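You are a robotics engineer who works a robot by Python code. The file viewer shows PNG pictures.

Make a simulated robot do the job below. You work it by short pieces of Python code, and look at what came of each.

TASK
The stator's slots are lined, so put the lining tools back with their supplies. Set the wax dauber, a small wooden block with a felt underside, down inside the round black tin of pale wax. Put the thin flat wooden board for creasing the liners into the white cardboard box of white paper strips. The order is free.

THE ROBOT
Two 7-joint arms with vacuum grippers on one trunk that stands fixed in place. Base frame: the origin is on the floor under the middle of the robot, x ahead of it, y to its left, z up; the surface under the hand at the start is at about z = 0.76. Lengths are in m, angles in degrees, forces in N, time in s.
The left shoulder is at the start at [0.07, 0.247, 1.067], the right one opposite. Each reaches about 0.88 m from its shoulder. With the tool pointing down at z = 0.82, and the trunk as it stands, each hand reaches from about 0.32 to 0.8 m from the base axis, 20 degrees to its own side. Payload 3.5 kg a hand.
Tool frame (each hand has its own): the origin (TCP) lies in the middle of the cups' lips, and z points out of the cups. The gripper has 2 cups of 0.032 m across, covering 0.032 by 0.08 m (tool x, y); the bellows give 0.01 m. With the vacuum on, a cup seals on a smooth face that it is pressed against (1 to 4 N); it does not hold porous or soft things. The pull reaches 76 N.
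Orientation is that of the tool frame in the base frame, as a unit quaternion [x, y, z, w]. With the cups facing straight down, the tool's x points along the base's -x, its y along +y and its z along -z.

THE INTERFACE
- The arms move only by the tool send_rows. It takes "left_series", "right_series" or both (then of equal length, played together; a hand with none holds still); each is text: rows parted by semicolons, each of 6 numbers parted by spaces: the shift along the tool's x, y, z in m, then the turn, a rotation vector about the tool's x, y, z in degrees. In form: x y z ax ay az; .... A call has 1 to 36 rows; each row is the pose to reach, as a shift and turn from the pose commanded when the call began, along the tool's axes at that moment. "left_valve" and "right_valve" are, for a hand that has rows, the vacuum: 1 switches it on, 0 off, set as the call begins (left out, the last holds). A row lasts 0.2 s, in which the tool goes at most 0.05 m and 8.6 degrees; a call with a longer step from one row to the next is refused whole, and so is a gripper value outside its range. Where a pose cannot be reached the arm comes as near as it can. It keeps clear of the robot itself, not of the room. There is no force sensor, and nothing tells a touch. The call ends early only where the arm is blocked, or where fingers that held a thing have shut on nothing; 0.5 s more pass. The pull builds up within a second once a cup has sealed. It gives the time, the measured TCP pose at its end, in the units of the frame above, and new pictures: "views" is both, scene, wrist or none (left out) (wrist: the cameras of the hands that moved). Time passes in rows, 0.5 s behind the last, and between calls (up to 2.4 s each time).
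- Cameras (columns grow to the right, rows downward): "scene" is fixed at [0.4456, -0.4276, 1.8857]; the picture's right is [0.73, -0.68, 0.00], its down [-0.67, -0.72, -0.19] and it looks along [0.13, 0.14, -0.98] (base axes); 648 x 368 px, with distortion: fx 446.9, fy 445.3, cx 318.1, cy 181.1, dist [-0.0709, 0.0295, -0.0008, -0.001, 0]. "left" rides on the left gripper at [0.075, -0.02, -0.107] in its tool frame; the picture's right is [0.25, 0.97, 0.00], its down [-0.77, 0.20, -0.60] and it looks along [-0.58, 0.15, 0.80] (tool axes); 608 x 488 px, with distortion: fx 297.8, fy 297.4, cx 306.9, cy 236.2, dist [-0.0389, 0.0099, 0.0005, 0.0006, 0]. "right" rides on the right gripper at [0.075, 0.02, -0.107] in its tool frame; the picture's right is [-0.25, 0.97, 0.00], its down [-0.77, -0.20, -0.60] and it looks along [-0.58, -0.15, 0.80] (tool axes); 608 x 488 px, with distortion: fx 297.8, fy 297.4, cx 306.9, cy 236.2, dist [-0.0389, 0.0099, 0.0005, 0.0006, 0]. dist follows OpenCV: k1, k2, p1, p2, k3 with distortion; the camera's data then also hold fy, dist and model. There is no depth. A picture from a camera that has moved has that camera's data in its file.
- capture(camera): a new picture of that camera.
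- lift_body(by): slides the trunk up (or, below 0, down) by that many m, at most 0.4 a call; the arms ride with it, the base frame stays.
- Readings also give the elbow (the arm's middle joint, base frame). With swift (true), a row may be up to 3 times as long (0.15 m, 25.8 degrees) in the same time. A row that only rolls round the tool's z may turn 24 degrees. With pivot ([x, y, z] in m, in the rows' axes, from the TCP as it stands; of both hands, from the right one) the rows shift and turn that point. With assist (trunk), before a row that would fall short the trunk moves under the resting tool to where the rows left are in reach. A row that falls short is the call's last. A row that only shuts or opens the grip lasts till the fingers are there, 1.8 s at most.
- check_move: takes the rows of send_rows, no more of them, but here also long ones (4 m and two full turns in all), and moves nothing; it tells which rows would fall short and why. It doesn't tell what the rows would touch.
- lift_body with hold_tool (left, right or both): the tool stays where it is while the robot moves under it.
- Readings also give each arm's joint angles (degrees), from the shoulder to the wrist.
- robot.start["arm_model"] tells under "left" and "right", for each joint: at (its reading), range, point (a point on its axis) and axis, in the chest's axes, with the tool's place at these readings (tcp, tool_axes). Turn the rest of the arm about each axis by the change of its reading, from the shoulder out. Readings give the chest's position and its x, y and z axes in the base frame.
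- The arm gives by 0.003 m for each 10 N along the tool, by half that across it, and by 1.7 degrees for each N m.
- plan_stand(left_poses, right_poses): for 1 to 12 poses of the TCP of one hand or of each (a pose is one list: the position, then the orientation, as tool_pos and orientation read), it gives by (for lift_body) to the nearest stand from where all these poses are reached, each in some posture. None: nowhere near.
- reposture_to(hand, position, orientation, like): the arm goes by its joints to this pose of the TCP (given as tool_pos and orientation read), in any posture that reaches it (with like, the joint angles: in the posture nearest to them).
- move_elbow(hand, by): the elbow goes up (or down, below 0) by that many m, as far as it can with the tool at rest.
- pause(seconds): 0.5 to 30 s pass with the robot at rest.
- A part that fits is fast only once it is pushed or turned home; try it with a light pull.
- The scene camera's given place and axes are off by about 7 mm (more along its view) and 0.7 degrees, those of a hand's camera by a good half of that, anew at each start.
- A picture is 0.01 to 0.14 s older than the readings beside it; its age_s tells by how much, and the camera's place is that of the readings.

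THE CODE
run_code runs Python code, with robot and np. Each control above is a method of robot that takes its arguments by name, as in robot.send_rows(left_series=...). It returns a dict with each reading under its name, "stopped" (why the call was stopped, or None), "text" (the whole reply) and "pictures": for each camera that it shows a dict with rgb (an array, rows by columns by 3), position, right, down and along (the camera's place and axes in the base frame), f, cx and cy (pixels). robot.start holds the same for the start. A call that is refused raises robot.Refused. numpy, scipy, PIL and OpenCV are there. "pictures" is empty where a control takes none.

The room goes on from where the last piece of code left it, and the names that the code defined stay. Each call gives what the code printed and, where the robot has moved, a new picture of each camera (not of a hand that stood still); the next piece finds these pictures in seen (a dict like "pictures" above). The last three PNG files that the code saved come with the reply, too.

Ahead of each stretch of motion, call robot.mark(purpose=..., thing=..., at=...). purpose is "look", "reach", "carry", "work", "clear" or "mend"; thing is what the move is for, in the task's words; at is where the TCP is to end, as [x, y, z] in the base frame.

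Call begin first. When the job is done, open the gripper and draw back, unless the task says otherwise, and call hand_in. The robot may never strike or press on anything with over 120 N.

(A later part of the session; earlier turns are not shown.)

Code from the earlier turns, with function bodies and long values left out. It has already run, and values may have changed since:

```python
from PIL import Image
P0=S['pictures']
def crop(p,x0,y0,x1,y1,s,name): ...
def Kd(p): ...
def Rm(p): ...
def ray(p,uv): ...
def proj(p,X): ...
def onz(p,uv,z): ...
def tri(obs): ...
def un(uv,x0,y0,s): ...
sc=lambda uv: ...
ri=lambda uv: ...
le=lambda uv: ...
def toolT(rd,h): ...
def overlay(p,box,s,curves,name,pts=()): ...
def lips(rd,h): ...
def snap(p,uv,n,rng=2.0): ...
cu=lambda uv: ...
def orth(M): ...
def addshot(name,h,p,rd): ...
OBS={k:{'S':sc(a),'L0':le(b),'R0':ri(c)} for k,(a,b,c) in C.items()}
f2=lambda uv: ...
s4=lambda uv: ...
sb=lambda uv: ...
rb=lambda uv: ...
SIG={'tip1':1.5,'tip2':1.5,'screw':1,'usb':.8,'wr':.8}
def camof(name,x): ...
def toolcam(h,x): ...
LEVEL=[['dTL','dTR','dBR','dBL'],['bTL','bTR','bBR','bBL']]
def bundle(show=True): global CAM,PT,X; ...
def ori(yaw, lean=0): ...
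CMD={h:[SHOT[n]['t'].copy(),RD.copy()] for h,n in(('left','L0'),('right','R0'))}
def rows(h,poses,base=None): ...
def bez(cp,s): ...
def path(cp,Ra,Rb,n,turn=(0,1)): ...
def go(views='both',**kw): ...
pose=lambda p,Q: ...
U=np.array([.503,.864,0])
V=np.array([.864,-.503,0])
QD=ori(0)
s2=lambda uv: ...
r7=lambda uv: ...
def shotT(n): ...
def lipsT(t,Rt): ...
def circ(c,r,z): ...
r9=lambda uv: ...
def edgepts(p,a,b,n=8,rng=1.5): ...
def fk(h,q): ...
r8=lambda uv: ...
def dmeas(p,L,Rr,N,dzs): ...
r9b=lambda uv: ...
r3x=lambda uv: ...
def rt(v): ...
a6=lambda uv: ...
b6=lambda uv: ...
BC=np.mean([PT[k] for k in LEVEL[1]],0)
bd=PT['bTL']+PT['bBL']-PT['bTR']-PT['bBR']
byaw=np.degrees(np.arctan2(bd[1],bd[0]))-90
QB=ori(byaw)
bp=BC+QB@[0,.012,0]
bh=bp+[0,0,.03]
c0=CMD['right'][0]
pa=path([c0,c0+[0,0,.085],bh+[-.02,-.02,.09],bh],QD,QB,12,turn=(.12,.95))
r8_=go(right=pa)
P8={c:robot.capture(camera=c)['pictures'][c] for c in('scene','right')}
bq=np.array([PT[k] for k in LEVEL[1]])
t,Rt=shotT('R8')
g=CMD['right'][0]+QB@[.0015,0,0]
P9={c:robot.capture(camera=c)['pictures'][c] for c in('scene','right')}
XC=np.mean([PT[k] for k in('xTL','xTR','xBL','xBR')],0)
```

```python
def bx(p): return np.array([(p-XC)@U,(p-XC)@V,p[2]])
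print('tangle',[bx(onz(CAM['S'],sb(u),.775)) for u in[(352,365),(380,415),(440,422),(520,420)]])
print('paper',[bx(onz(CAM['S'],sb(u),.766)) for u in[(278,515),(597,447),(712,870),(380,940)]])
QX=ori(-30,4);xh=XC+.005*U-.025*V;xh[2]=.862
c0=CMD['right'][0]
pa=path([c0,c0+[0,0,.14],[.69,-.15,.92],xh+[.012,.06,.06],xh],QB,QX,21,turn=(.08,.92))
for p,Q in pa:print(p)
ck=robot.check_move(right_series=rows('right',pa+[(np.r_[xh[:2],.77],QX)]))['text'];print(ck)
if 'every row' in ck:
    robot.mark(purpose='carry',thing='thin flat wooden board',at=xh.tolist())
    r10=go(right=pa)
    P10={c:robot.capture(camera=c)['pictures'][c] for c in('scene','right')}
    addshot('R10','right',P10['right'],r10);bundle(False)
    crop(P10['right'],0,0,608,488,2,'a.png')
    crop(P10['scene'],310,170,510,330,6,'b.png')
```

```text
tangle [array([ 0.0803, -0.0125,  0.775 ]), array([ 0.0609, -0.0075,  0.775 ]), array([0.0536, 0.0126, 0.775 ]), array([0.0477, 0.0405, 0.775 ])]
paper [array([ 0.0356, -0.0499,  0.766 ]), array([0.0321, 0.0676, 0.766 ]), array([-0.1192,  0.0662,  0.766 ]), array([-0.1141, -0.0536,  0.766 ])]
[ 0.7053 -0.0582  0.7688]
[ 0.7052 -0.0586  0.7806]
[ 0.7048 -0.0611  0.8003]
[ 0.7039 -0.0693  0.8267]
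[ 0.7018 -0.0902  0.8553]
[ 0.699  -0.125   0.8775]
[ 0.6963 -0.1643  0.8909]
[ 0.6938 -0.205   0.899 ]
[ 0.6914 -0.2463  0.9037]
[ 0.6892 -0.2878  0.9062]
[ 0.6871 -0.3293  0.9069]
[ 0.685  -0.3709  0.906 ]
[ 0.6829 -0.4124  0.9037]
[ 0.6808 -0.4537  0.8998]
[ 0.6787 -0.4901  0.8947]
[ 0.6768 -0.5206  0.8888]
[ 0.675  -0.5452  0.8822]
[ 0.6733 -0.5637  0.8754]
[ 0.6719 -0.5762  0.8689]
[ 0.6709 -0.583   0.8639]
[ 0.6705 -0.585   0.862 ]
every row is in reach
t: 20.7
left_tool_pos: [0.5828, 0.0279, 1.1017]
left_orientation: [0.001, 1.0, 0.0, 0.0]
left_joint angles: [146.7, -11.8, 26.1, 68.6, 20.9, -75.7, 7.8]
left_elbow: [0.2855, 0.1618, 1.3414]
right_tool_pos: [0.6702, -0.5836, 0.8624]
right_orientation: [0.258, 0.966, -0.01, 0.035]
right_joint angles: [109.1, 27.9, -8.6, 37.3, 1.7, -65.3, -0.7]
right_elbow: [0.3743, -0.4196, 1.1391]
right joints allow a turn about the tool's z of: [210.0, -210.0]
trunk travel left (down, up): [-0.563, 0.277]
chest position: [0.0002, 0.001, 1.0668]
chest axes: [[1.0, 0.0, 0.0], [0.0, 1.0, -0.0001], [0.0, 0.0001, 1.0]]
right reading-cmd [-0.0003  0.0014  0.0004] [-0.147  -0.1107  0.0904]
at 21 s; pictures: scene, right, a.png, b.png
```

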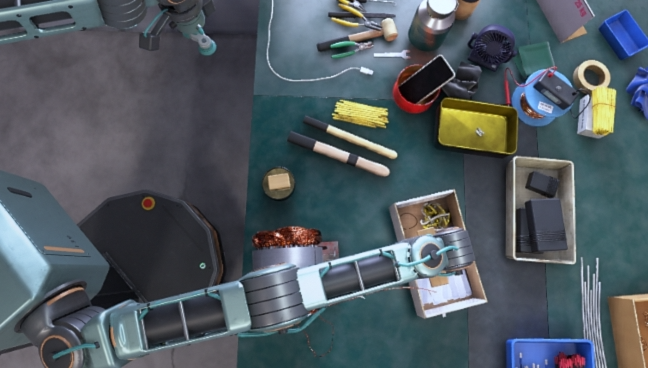

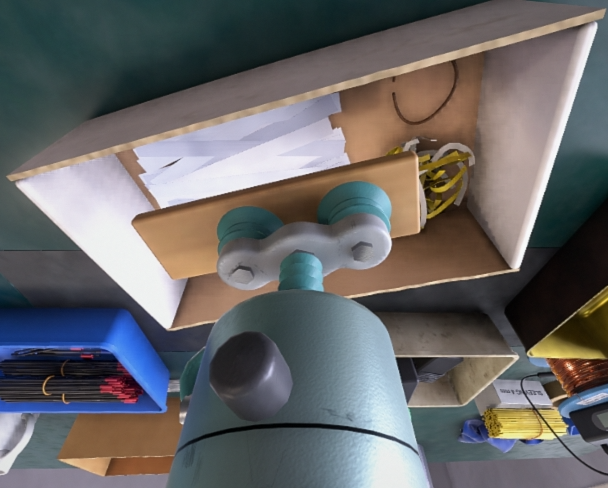

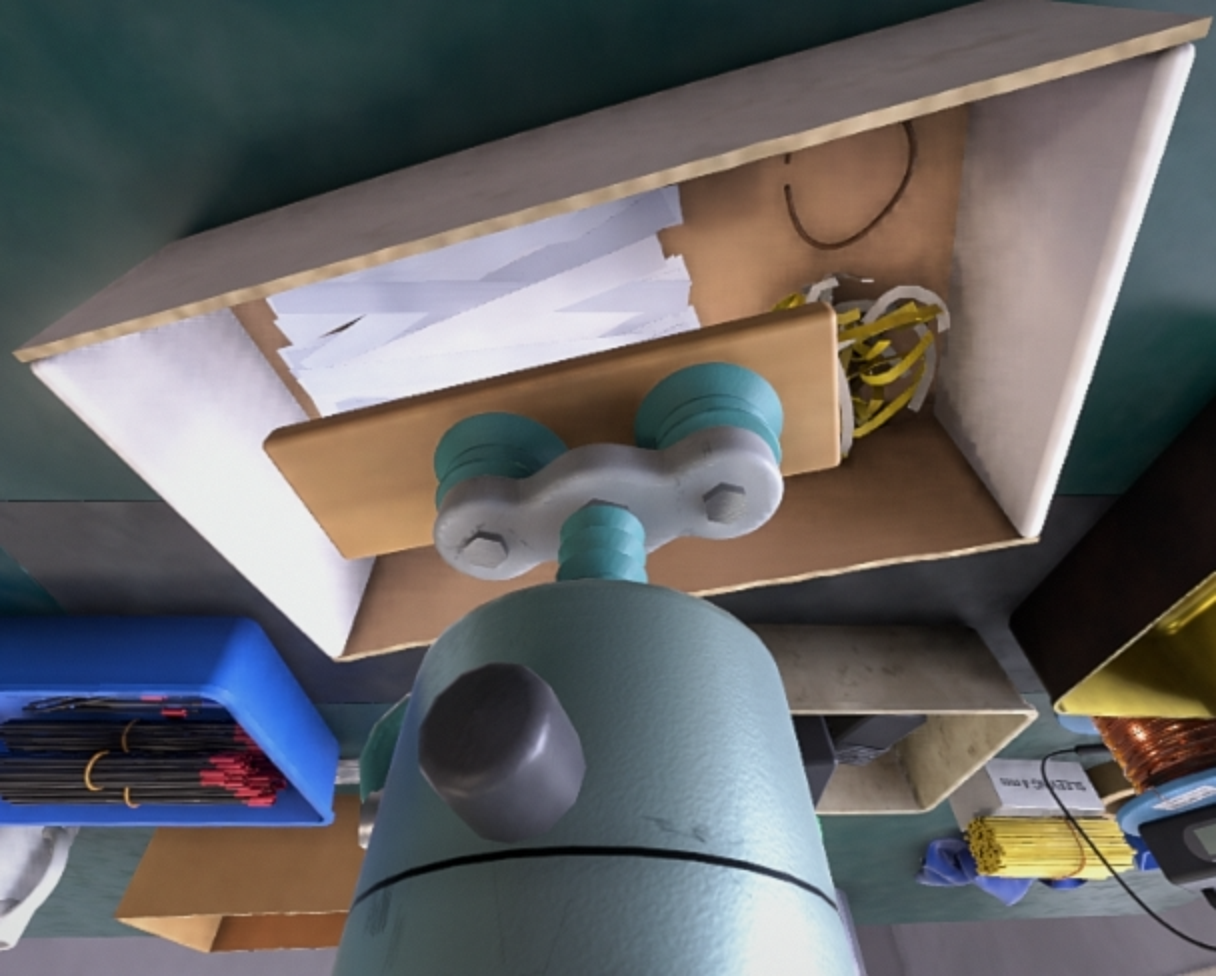

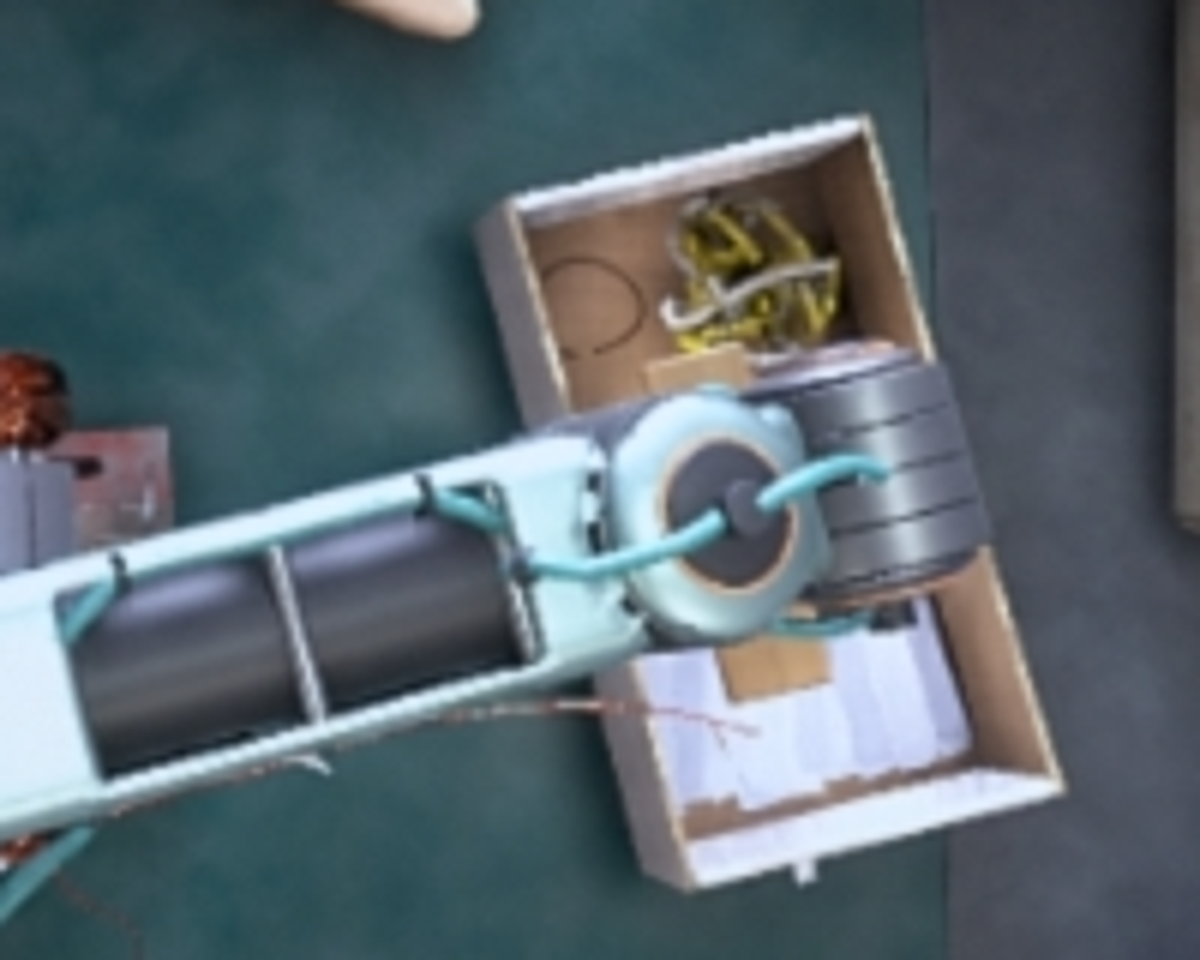

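```python
for k,u in dict(xBL=(11,353),xBR=(337,662),xTR=(1040,543),xTL=(1212,17)).items():OBS[k]['R10']=f2(u);SIG[(k,'R10')]=1
bundle(False)
XC=np.mean([PT[k] for k in('xTL','xTR','xBL','xBR')],0)
print([bx(PT[k]) for k in('xTL','xTR','xBL','xBR')],'tcp',bx(shotT('R10')[0]))
for n,a,b in[('strip corner',(312,505),(683,224)),('notch',(319,526),(656,233)),('low corner',(442,947),(278,350)),('low notch',(438,930),(294,346)),('loop end',(273,411),(786,186)),('loop end2',(254,414),(787,163)),('tangle',(357,352),(836,280))]:
    p,e=tri([(CAM['S'],sb(a)),(CAM['R10'],f2(b))]);print(n,bx(p),e)
xp=XC+.002*U-.027*V;xp[2]=.772;QP=ori(-30,3)
bt=np.array([[.0195,.052,0],[-.0195,.052,0],[-.0195,-.078,0],[.0195,-.078,0]])
overlay(P10['right'],(100,40,500,250),3,[proj(CAM['R10'],xp+bt@QP.T)],'a.png')
print(robot.check_move(right_series=rows('right',[(xp,QP),(xp-[0,0,.004],QP)]))['text'],np.linalg.norm(xp-QP[:,2]*.19-[.07,-.2466,1.066]))
```

```text
[array([ 0.1346, -0.0755,  0.8341]), array([0.1355, 0.0741, 0.834 ]), array([-0.1353, -0.0748,  0.8338]), array([-0.1349,  0.0762,  0.833 ])] tcp [ 0.0062 -0.0272  0.8623]
strip corner [ 0.0366 -0.0371  0.7661] [array([-0.1, -0.2]), array([-0.7,  0.5])]
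notch [ 0.0281 -0.0359  0.7641] [array([0. , 0.1]), array([ 0.3, -0.1])]
low corner [-0.1222 -0.0303  0.7622] [array([ 0.5, -0.2]), array([-1.1, -1.4])]
low notch [-0.1165 -0.0296  0.7604] [array([ 0.5, -0.3]), array([-1.2, -1.5])]
loop end [ 0.0712 -0.0415  0.7665] [array([0.1, 0. ]), array([ 0.2, -0.6])]
loop end2 [ 0.0717 -0.0486  0.7672] [array([0.1, 0. ]), array([ 0.2, -0.6])]
tangle [ 0.0844 -0.0087  0.7735] [array([0.1, 0. ]), array([ 0.1, -0.2])]
every row is in reach 0.6869704794052858
at 21 s; pictures: scene, a.png
```

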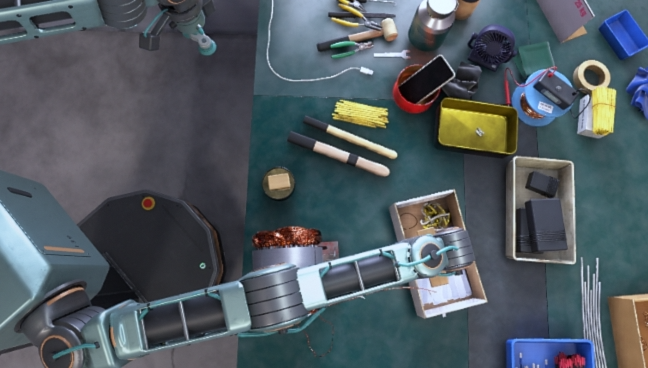

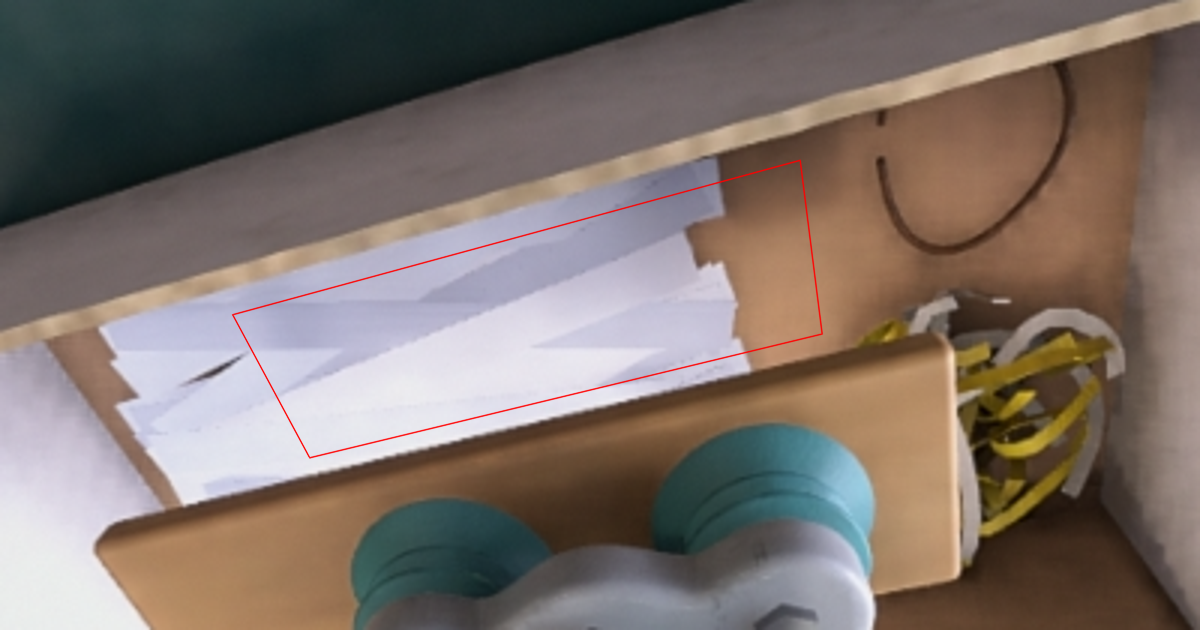

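```python
xp=XC+.004*U-.027*V;xp[2]=.7725
pa=path([CMD['right'][0],xp+[0,0,.005]],QX,QP,7)+[(xp+[0,0,.002],QP),(xp,QP)]
robot.mark(purpose='carry',thing='thin flat wooden board',at=xp.tolist())
r11=go(right=pa)
P11={c:robot.capture(camera=c)['pictures'][c] for c in('scene','right')}
crop(P11['right'],0,0,608,488,2,'a.png')
crop(P11['scene'],310,170,510,330,6,'b.png')
```

```text
t: 23.1
left_tool_pos: [0.5827, 0.0282, 1.1017]
left_orientation: [0.001, 1.0, 0.0, 0.0]
left_joint angles: [146.7, -11.8, 26.1, 68.7, 20.9, -75.7, 7.8]
left_elbow: [0.2855, 0.1618, 1.3414]
right_tool_pos: [0.6713, -0.5842, 0.7742]
right_orientation: [0.259, 0.965, -0.007, 0.026]
right_joint angles: [94.5, 29.3, -2.2, 25.9, -0.1, -64.9, 0.8]
right_elbow: [0.3825, -0.4239, 1.0618]
right joints allow a turn about the tool's z of: [190.0, -190.0]
trunk travel left (down, up): [-0.563, 0.277]
chest position: [0.0001, 0.0013, 1.0669]
chest axes: [[1.0, 0.0, 0.0001], [0.0, 1.0, -0.0004], [-0.0001, 0.0004, 1.0]]
right reading-cmd [0.0015 0.0014 0.0017] [-0.0458 -0.0744 -0.0476]
at 23 s; pictures: scene, right, a.png, b.png
```

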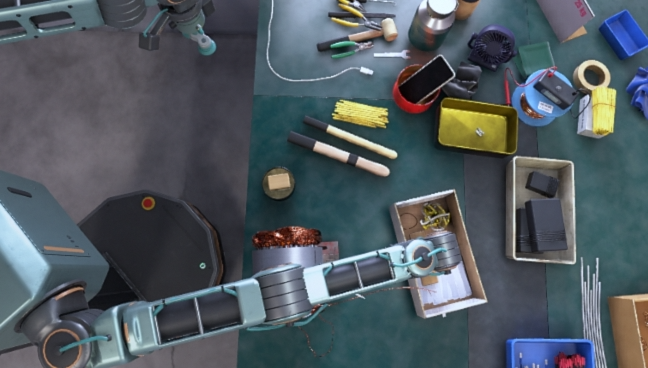

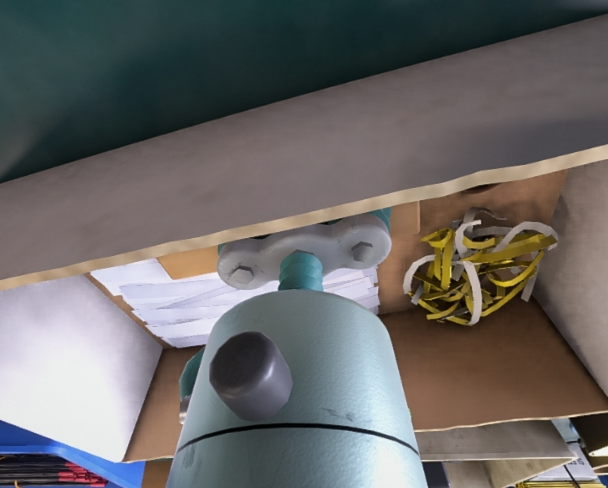

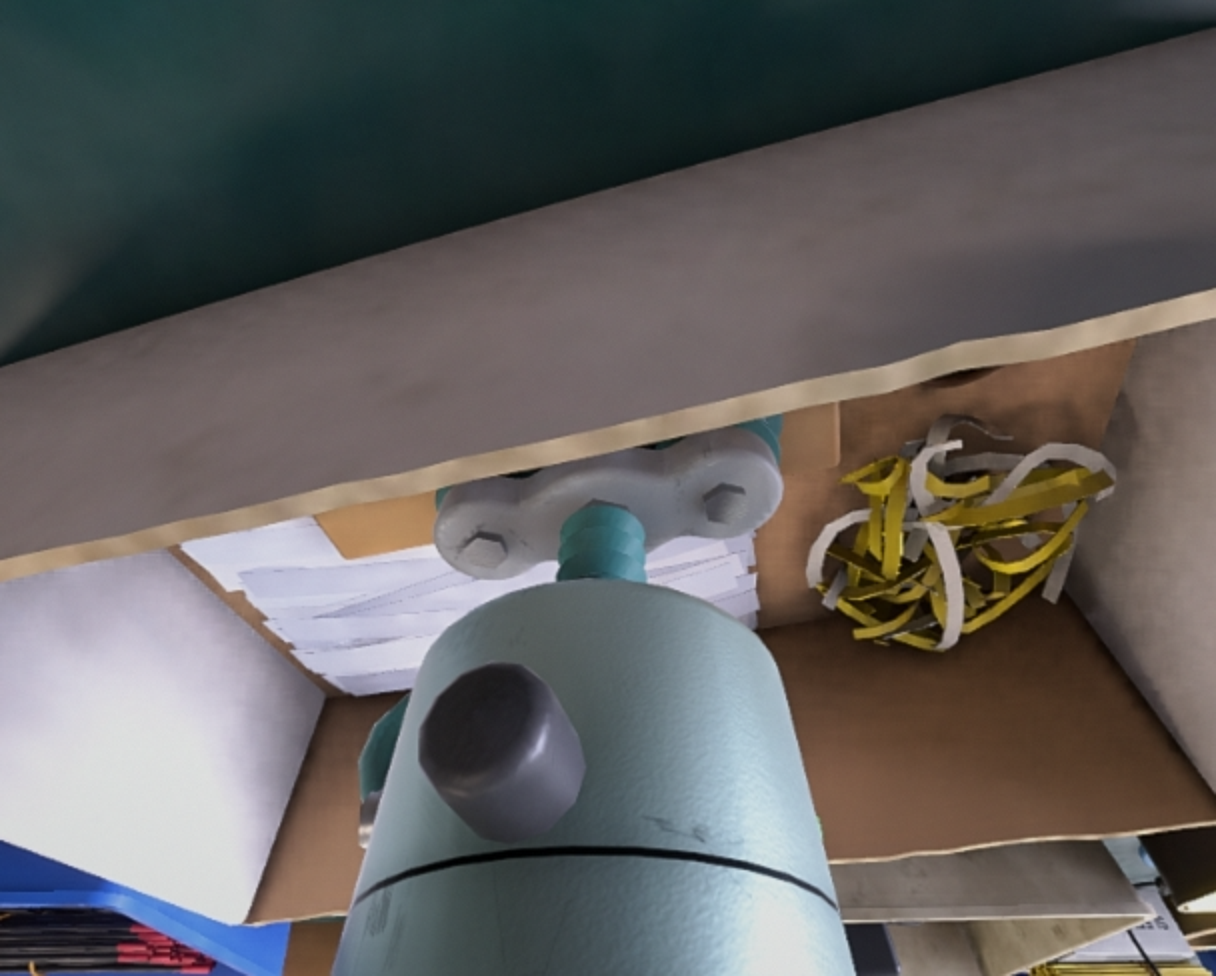

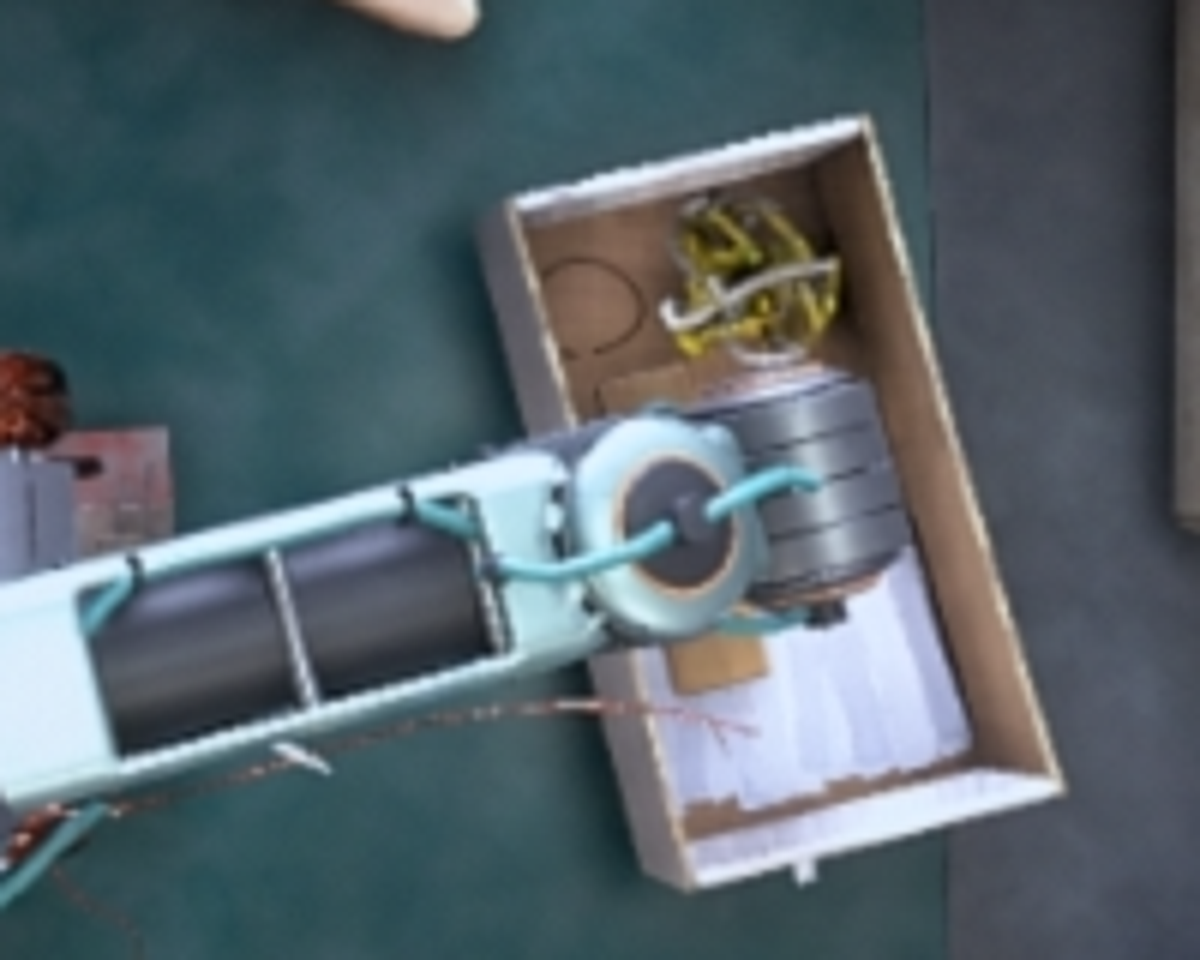

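```python
c0=CMD['right'][0];end=np.array([.65,-.48,.98])
pa=path([c0,c0+[0,0,.12],c0+[0,.01,.17],end],QP,ori(-25),10,turn=(.3,1))
ck=robot.check_move(right_series=rows('right',pa))['text'];print(ck)
robot.mark(purpose='clear',thing='thin flat wooden board',at=end.tolist())
r12=go(views='none',right=[tuple(CMD['right'])],right_valve=0)
if 'every row' in ck:
    r13=go(right=pa)
    PF={c:robot.capture(camera=c)['pictures'][c] for c in('scene','right','left')}
    crop(PF['scene'],230,70,510,330,4,'a.png')
    crop(PF['left'],40,0,200,80,7,'b.png')
    df=np.abs(PF['scene']['rgb'].astype(int)-P0['scene']['rgb']).clip(0,85).astype(np.uint8)*3
    Image.fromarray(df).resize((1296,736)).save('c.png')
```

```text
every row is in reach
t: 23.9
left_tool_pos: [0.5829, 0.0277, 1.1017]
left_orientation: [0.001, 1.0, 0.0, 0.0]
left_joint angles: [146.7, -11.8, 26.1, 68.6, 20.9, -75.7, 7.8]
left_elbow: [0.2855, 0.1618, 1.3414]
right_tool_pos: [0.6715, -0.5843, 0.7737]
right_orientation: [0.259, 0.965, -0.007, 0.026]
right_joint angles: [94.5, 29.2, -2.2, 25.9, -0.1, -65.0, 0.8]
right_elbow: [0.3825, -0.4239, 1.0618]
right joints allow a turn about the tool's z of: [190.0, -190.0]
trunk travel left (down, up): [-0.563, 0.277]
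chest position: [0.0003, 0.0009, 1.0668]
chest axes: [[1.0, 0.0, 0.0], [0.0, 1.0, 0.0], [0.0, 0.0, 1.0]]
right reading-cmd [0.0017 0.0013 0.0012] [-0.0458 -0.0744 -0.0476]
t: 26.3
left_tool_pos: [0.583, 0.0278, 1.1016]
left_orientation: [0.001, 1.0, 0.0, 0.0]
left_joint angles: [146.7, -11.8, 26.1, 68.6, 20.9, -75.7, 7.8]
left_elbow: [0.2855, 0.1618, 1.3414]
right_tool_pos: [0.6508, -0.4776, 0.9819]
right_orientation: [0.217, 0.976, 0.0, 0.003]
right_joint angles: [130.0, 17.3, -12.0, 58.7, 4.4, -68.8, 0.1]
right_elbow: [0.3505, -0.3582, 1.2607]
right joints allow a turn about the tool's z of: [240.0, -250.0]
trunk travel left (down, up): [-0.563, 0.277]
chest position: [0.0004, 0.001, 1.0668]
chest axes: [[1.0, -0.0001, -0.0002], [0.0001, 1.0, -0.0001], [0.0002, 0.0001, 1.0]]
right reading-cmd [0.0008 0.0024 0.0019] [-0.0744 -0.3357 -0.07  ]
at 26 s; pictures: scene, right, a.png, b.png, c.png
```

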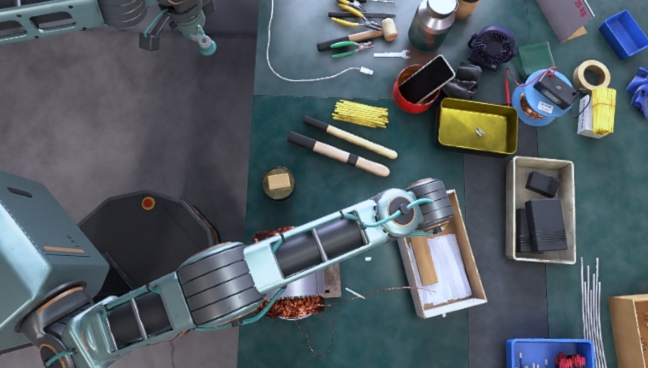

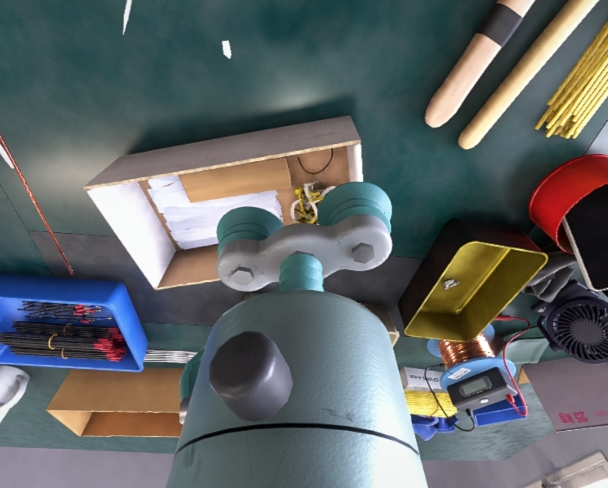

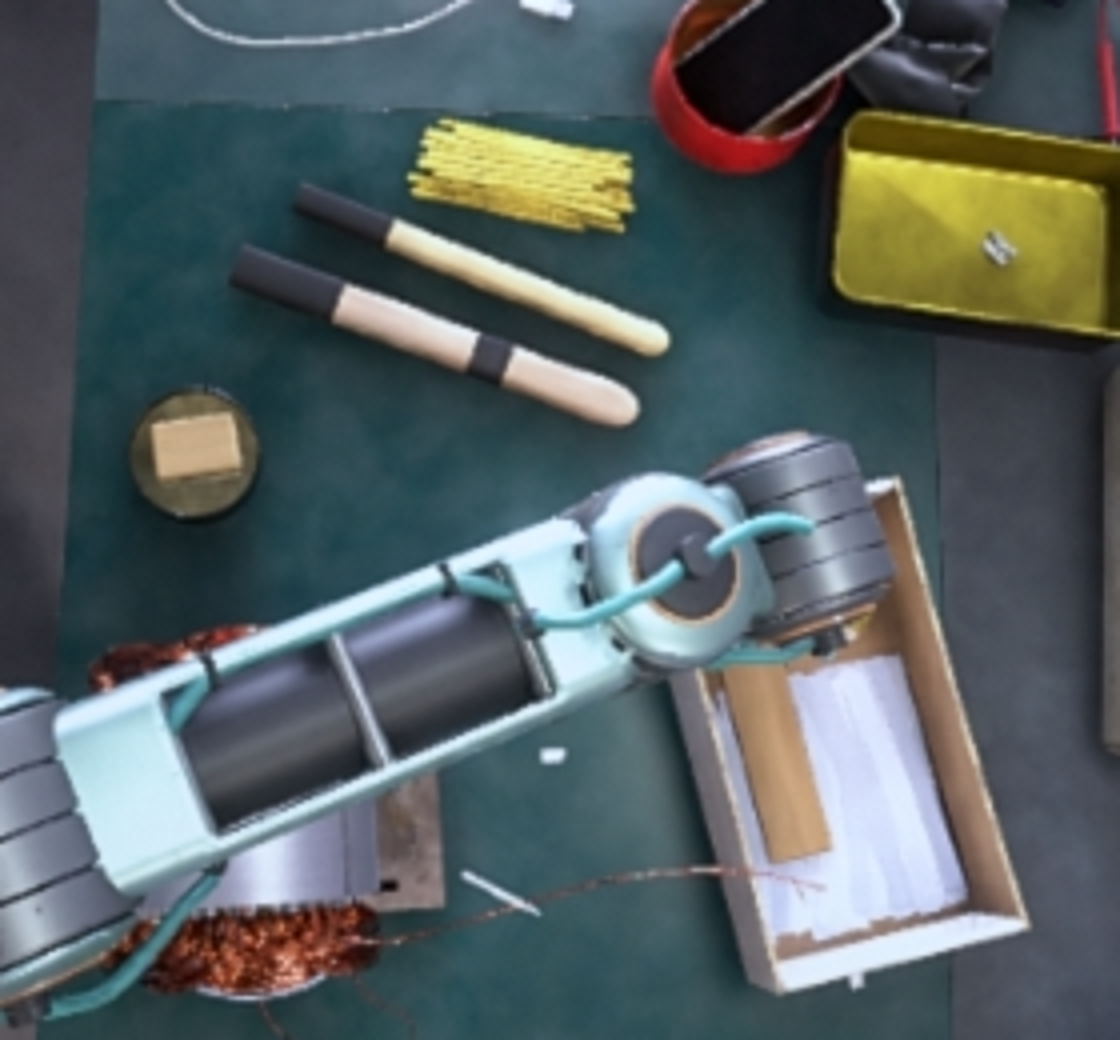

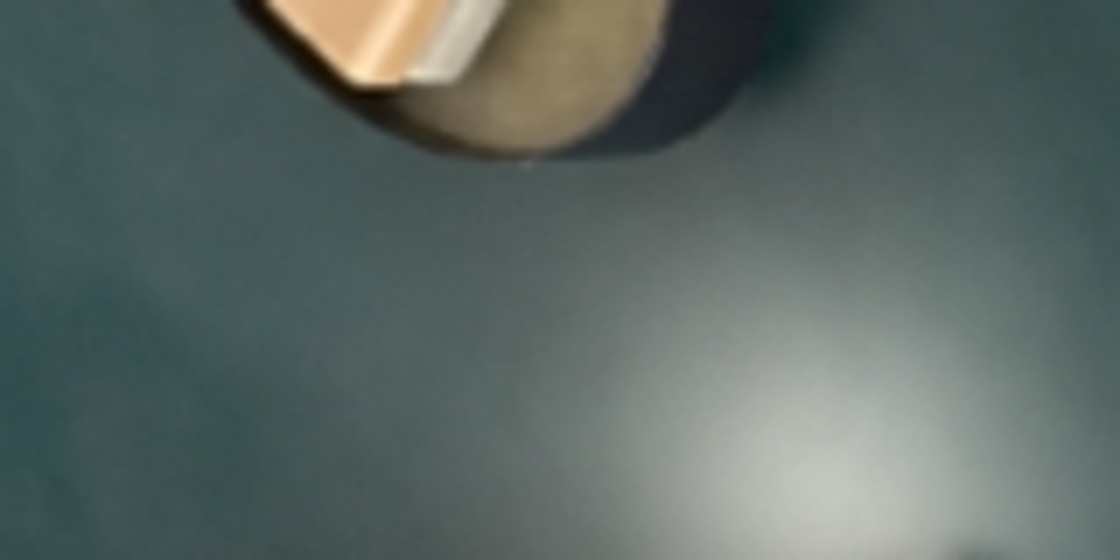

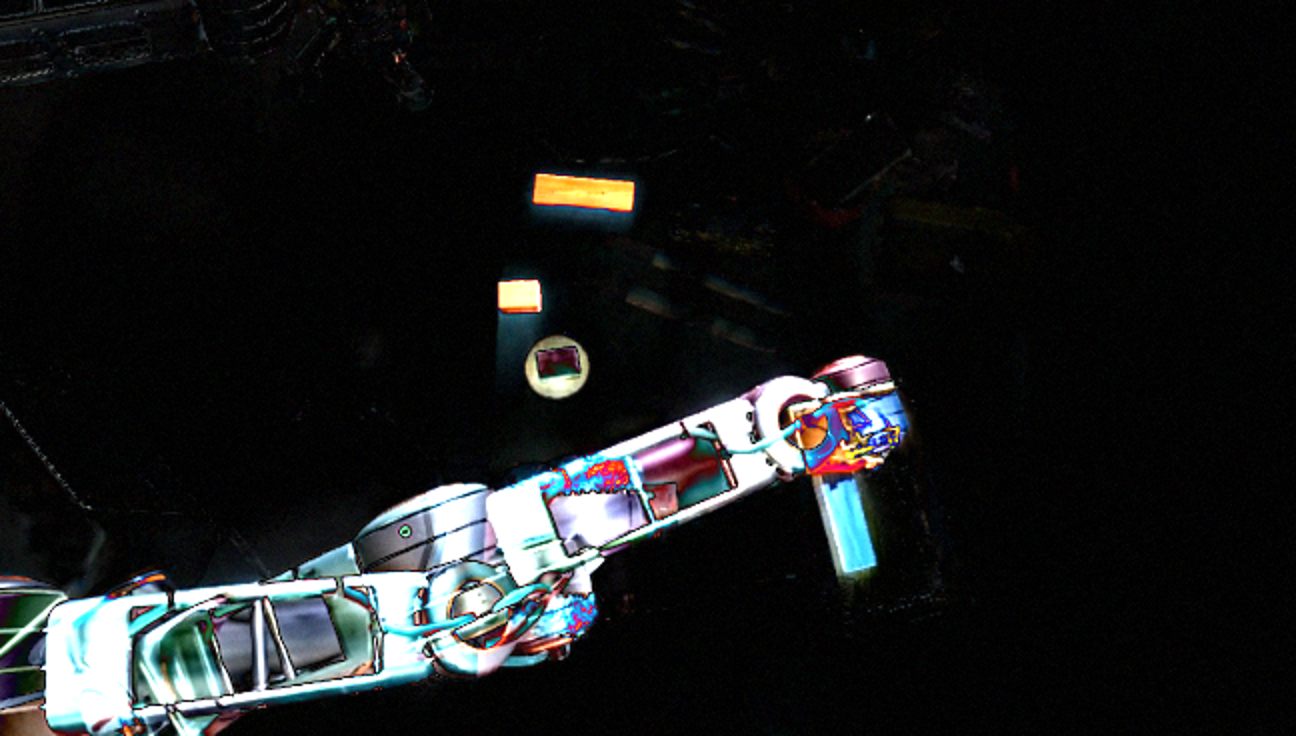

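Request:
hand_in()

```text
Handed in.
```

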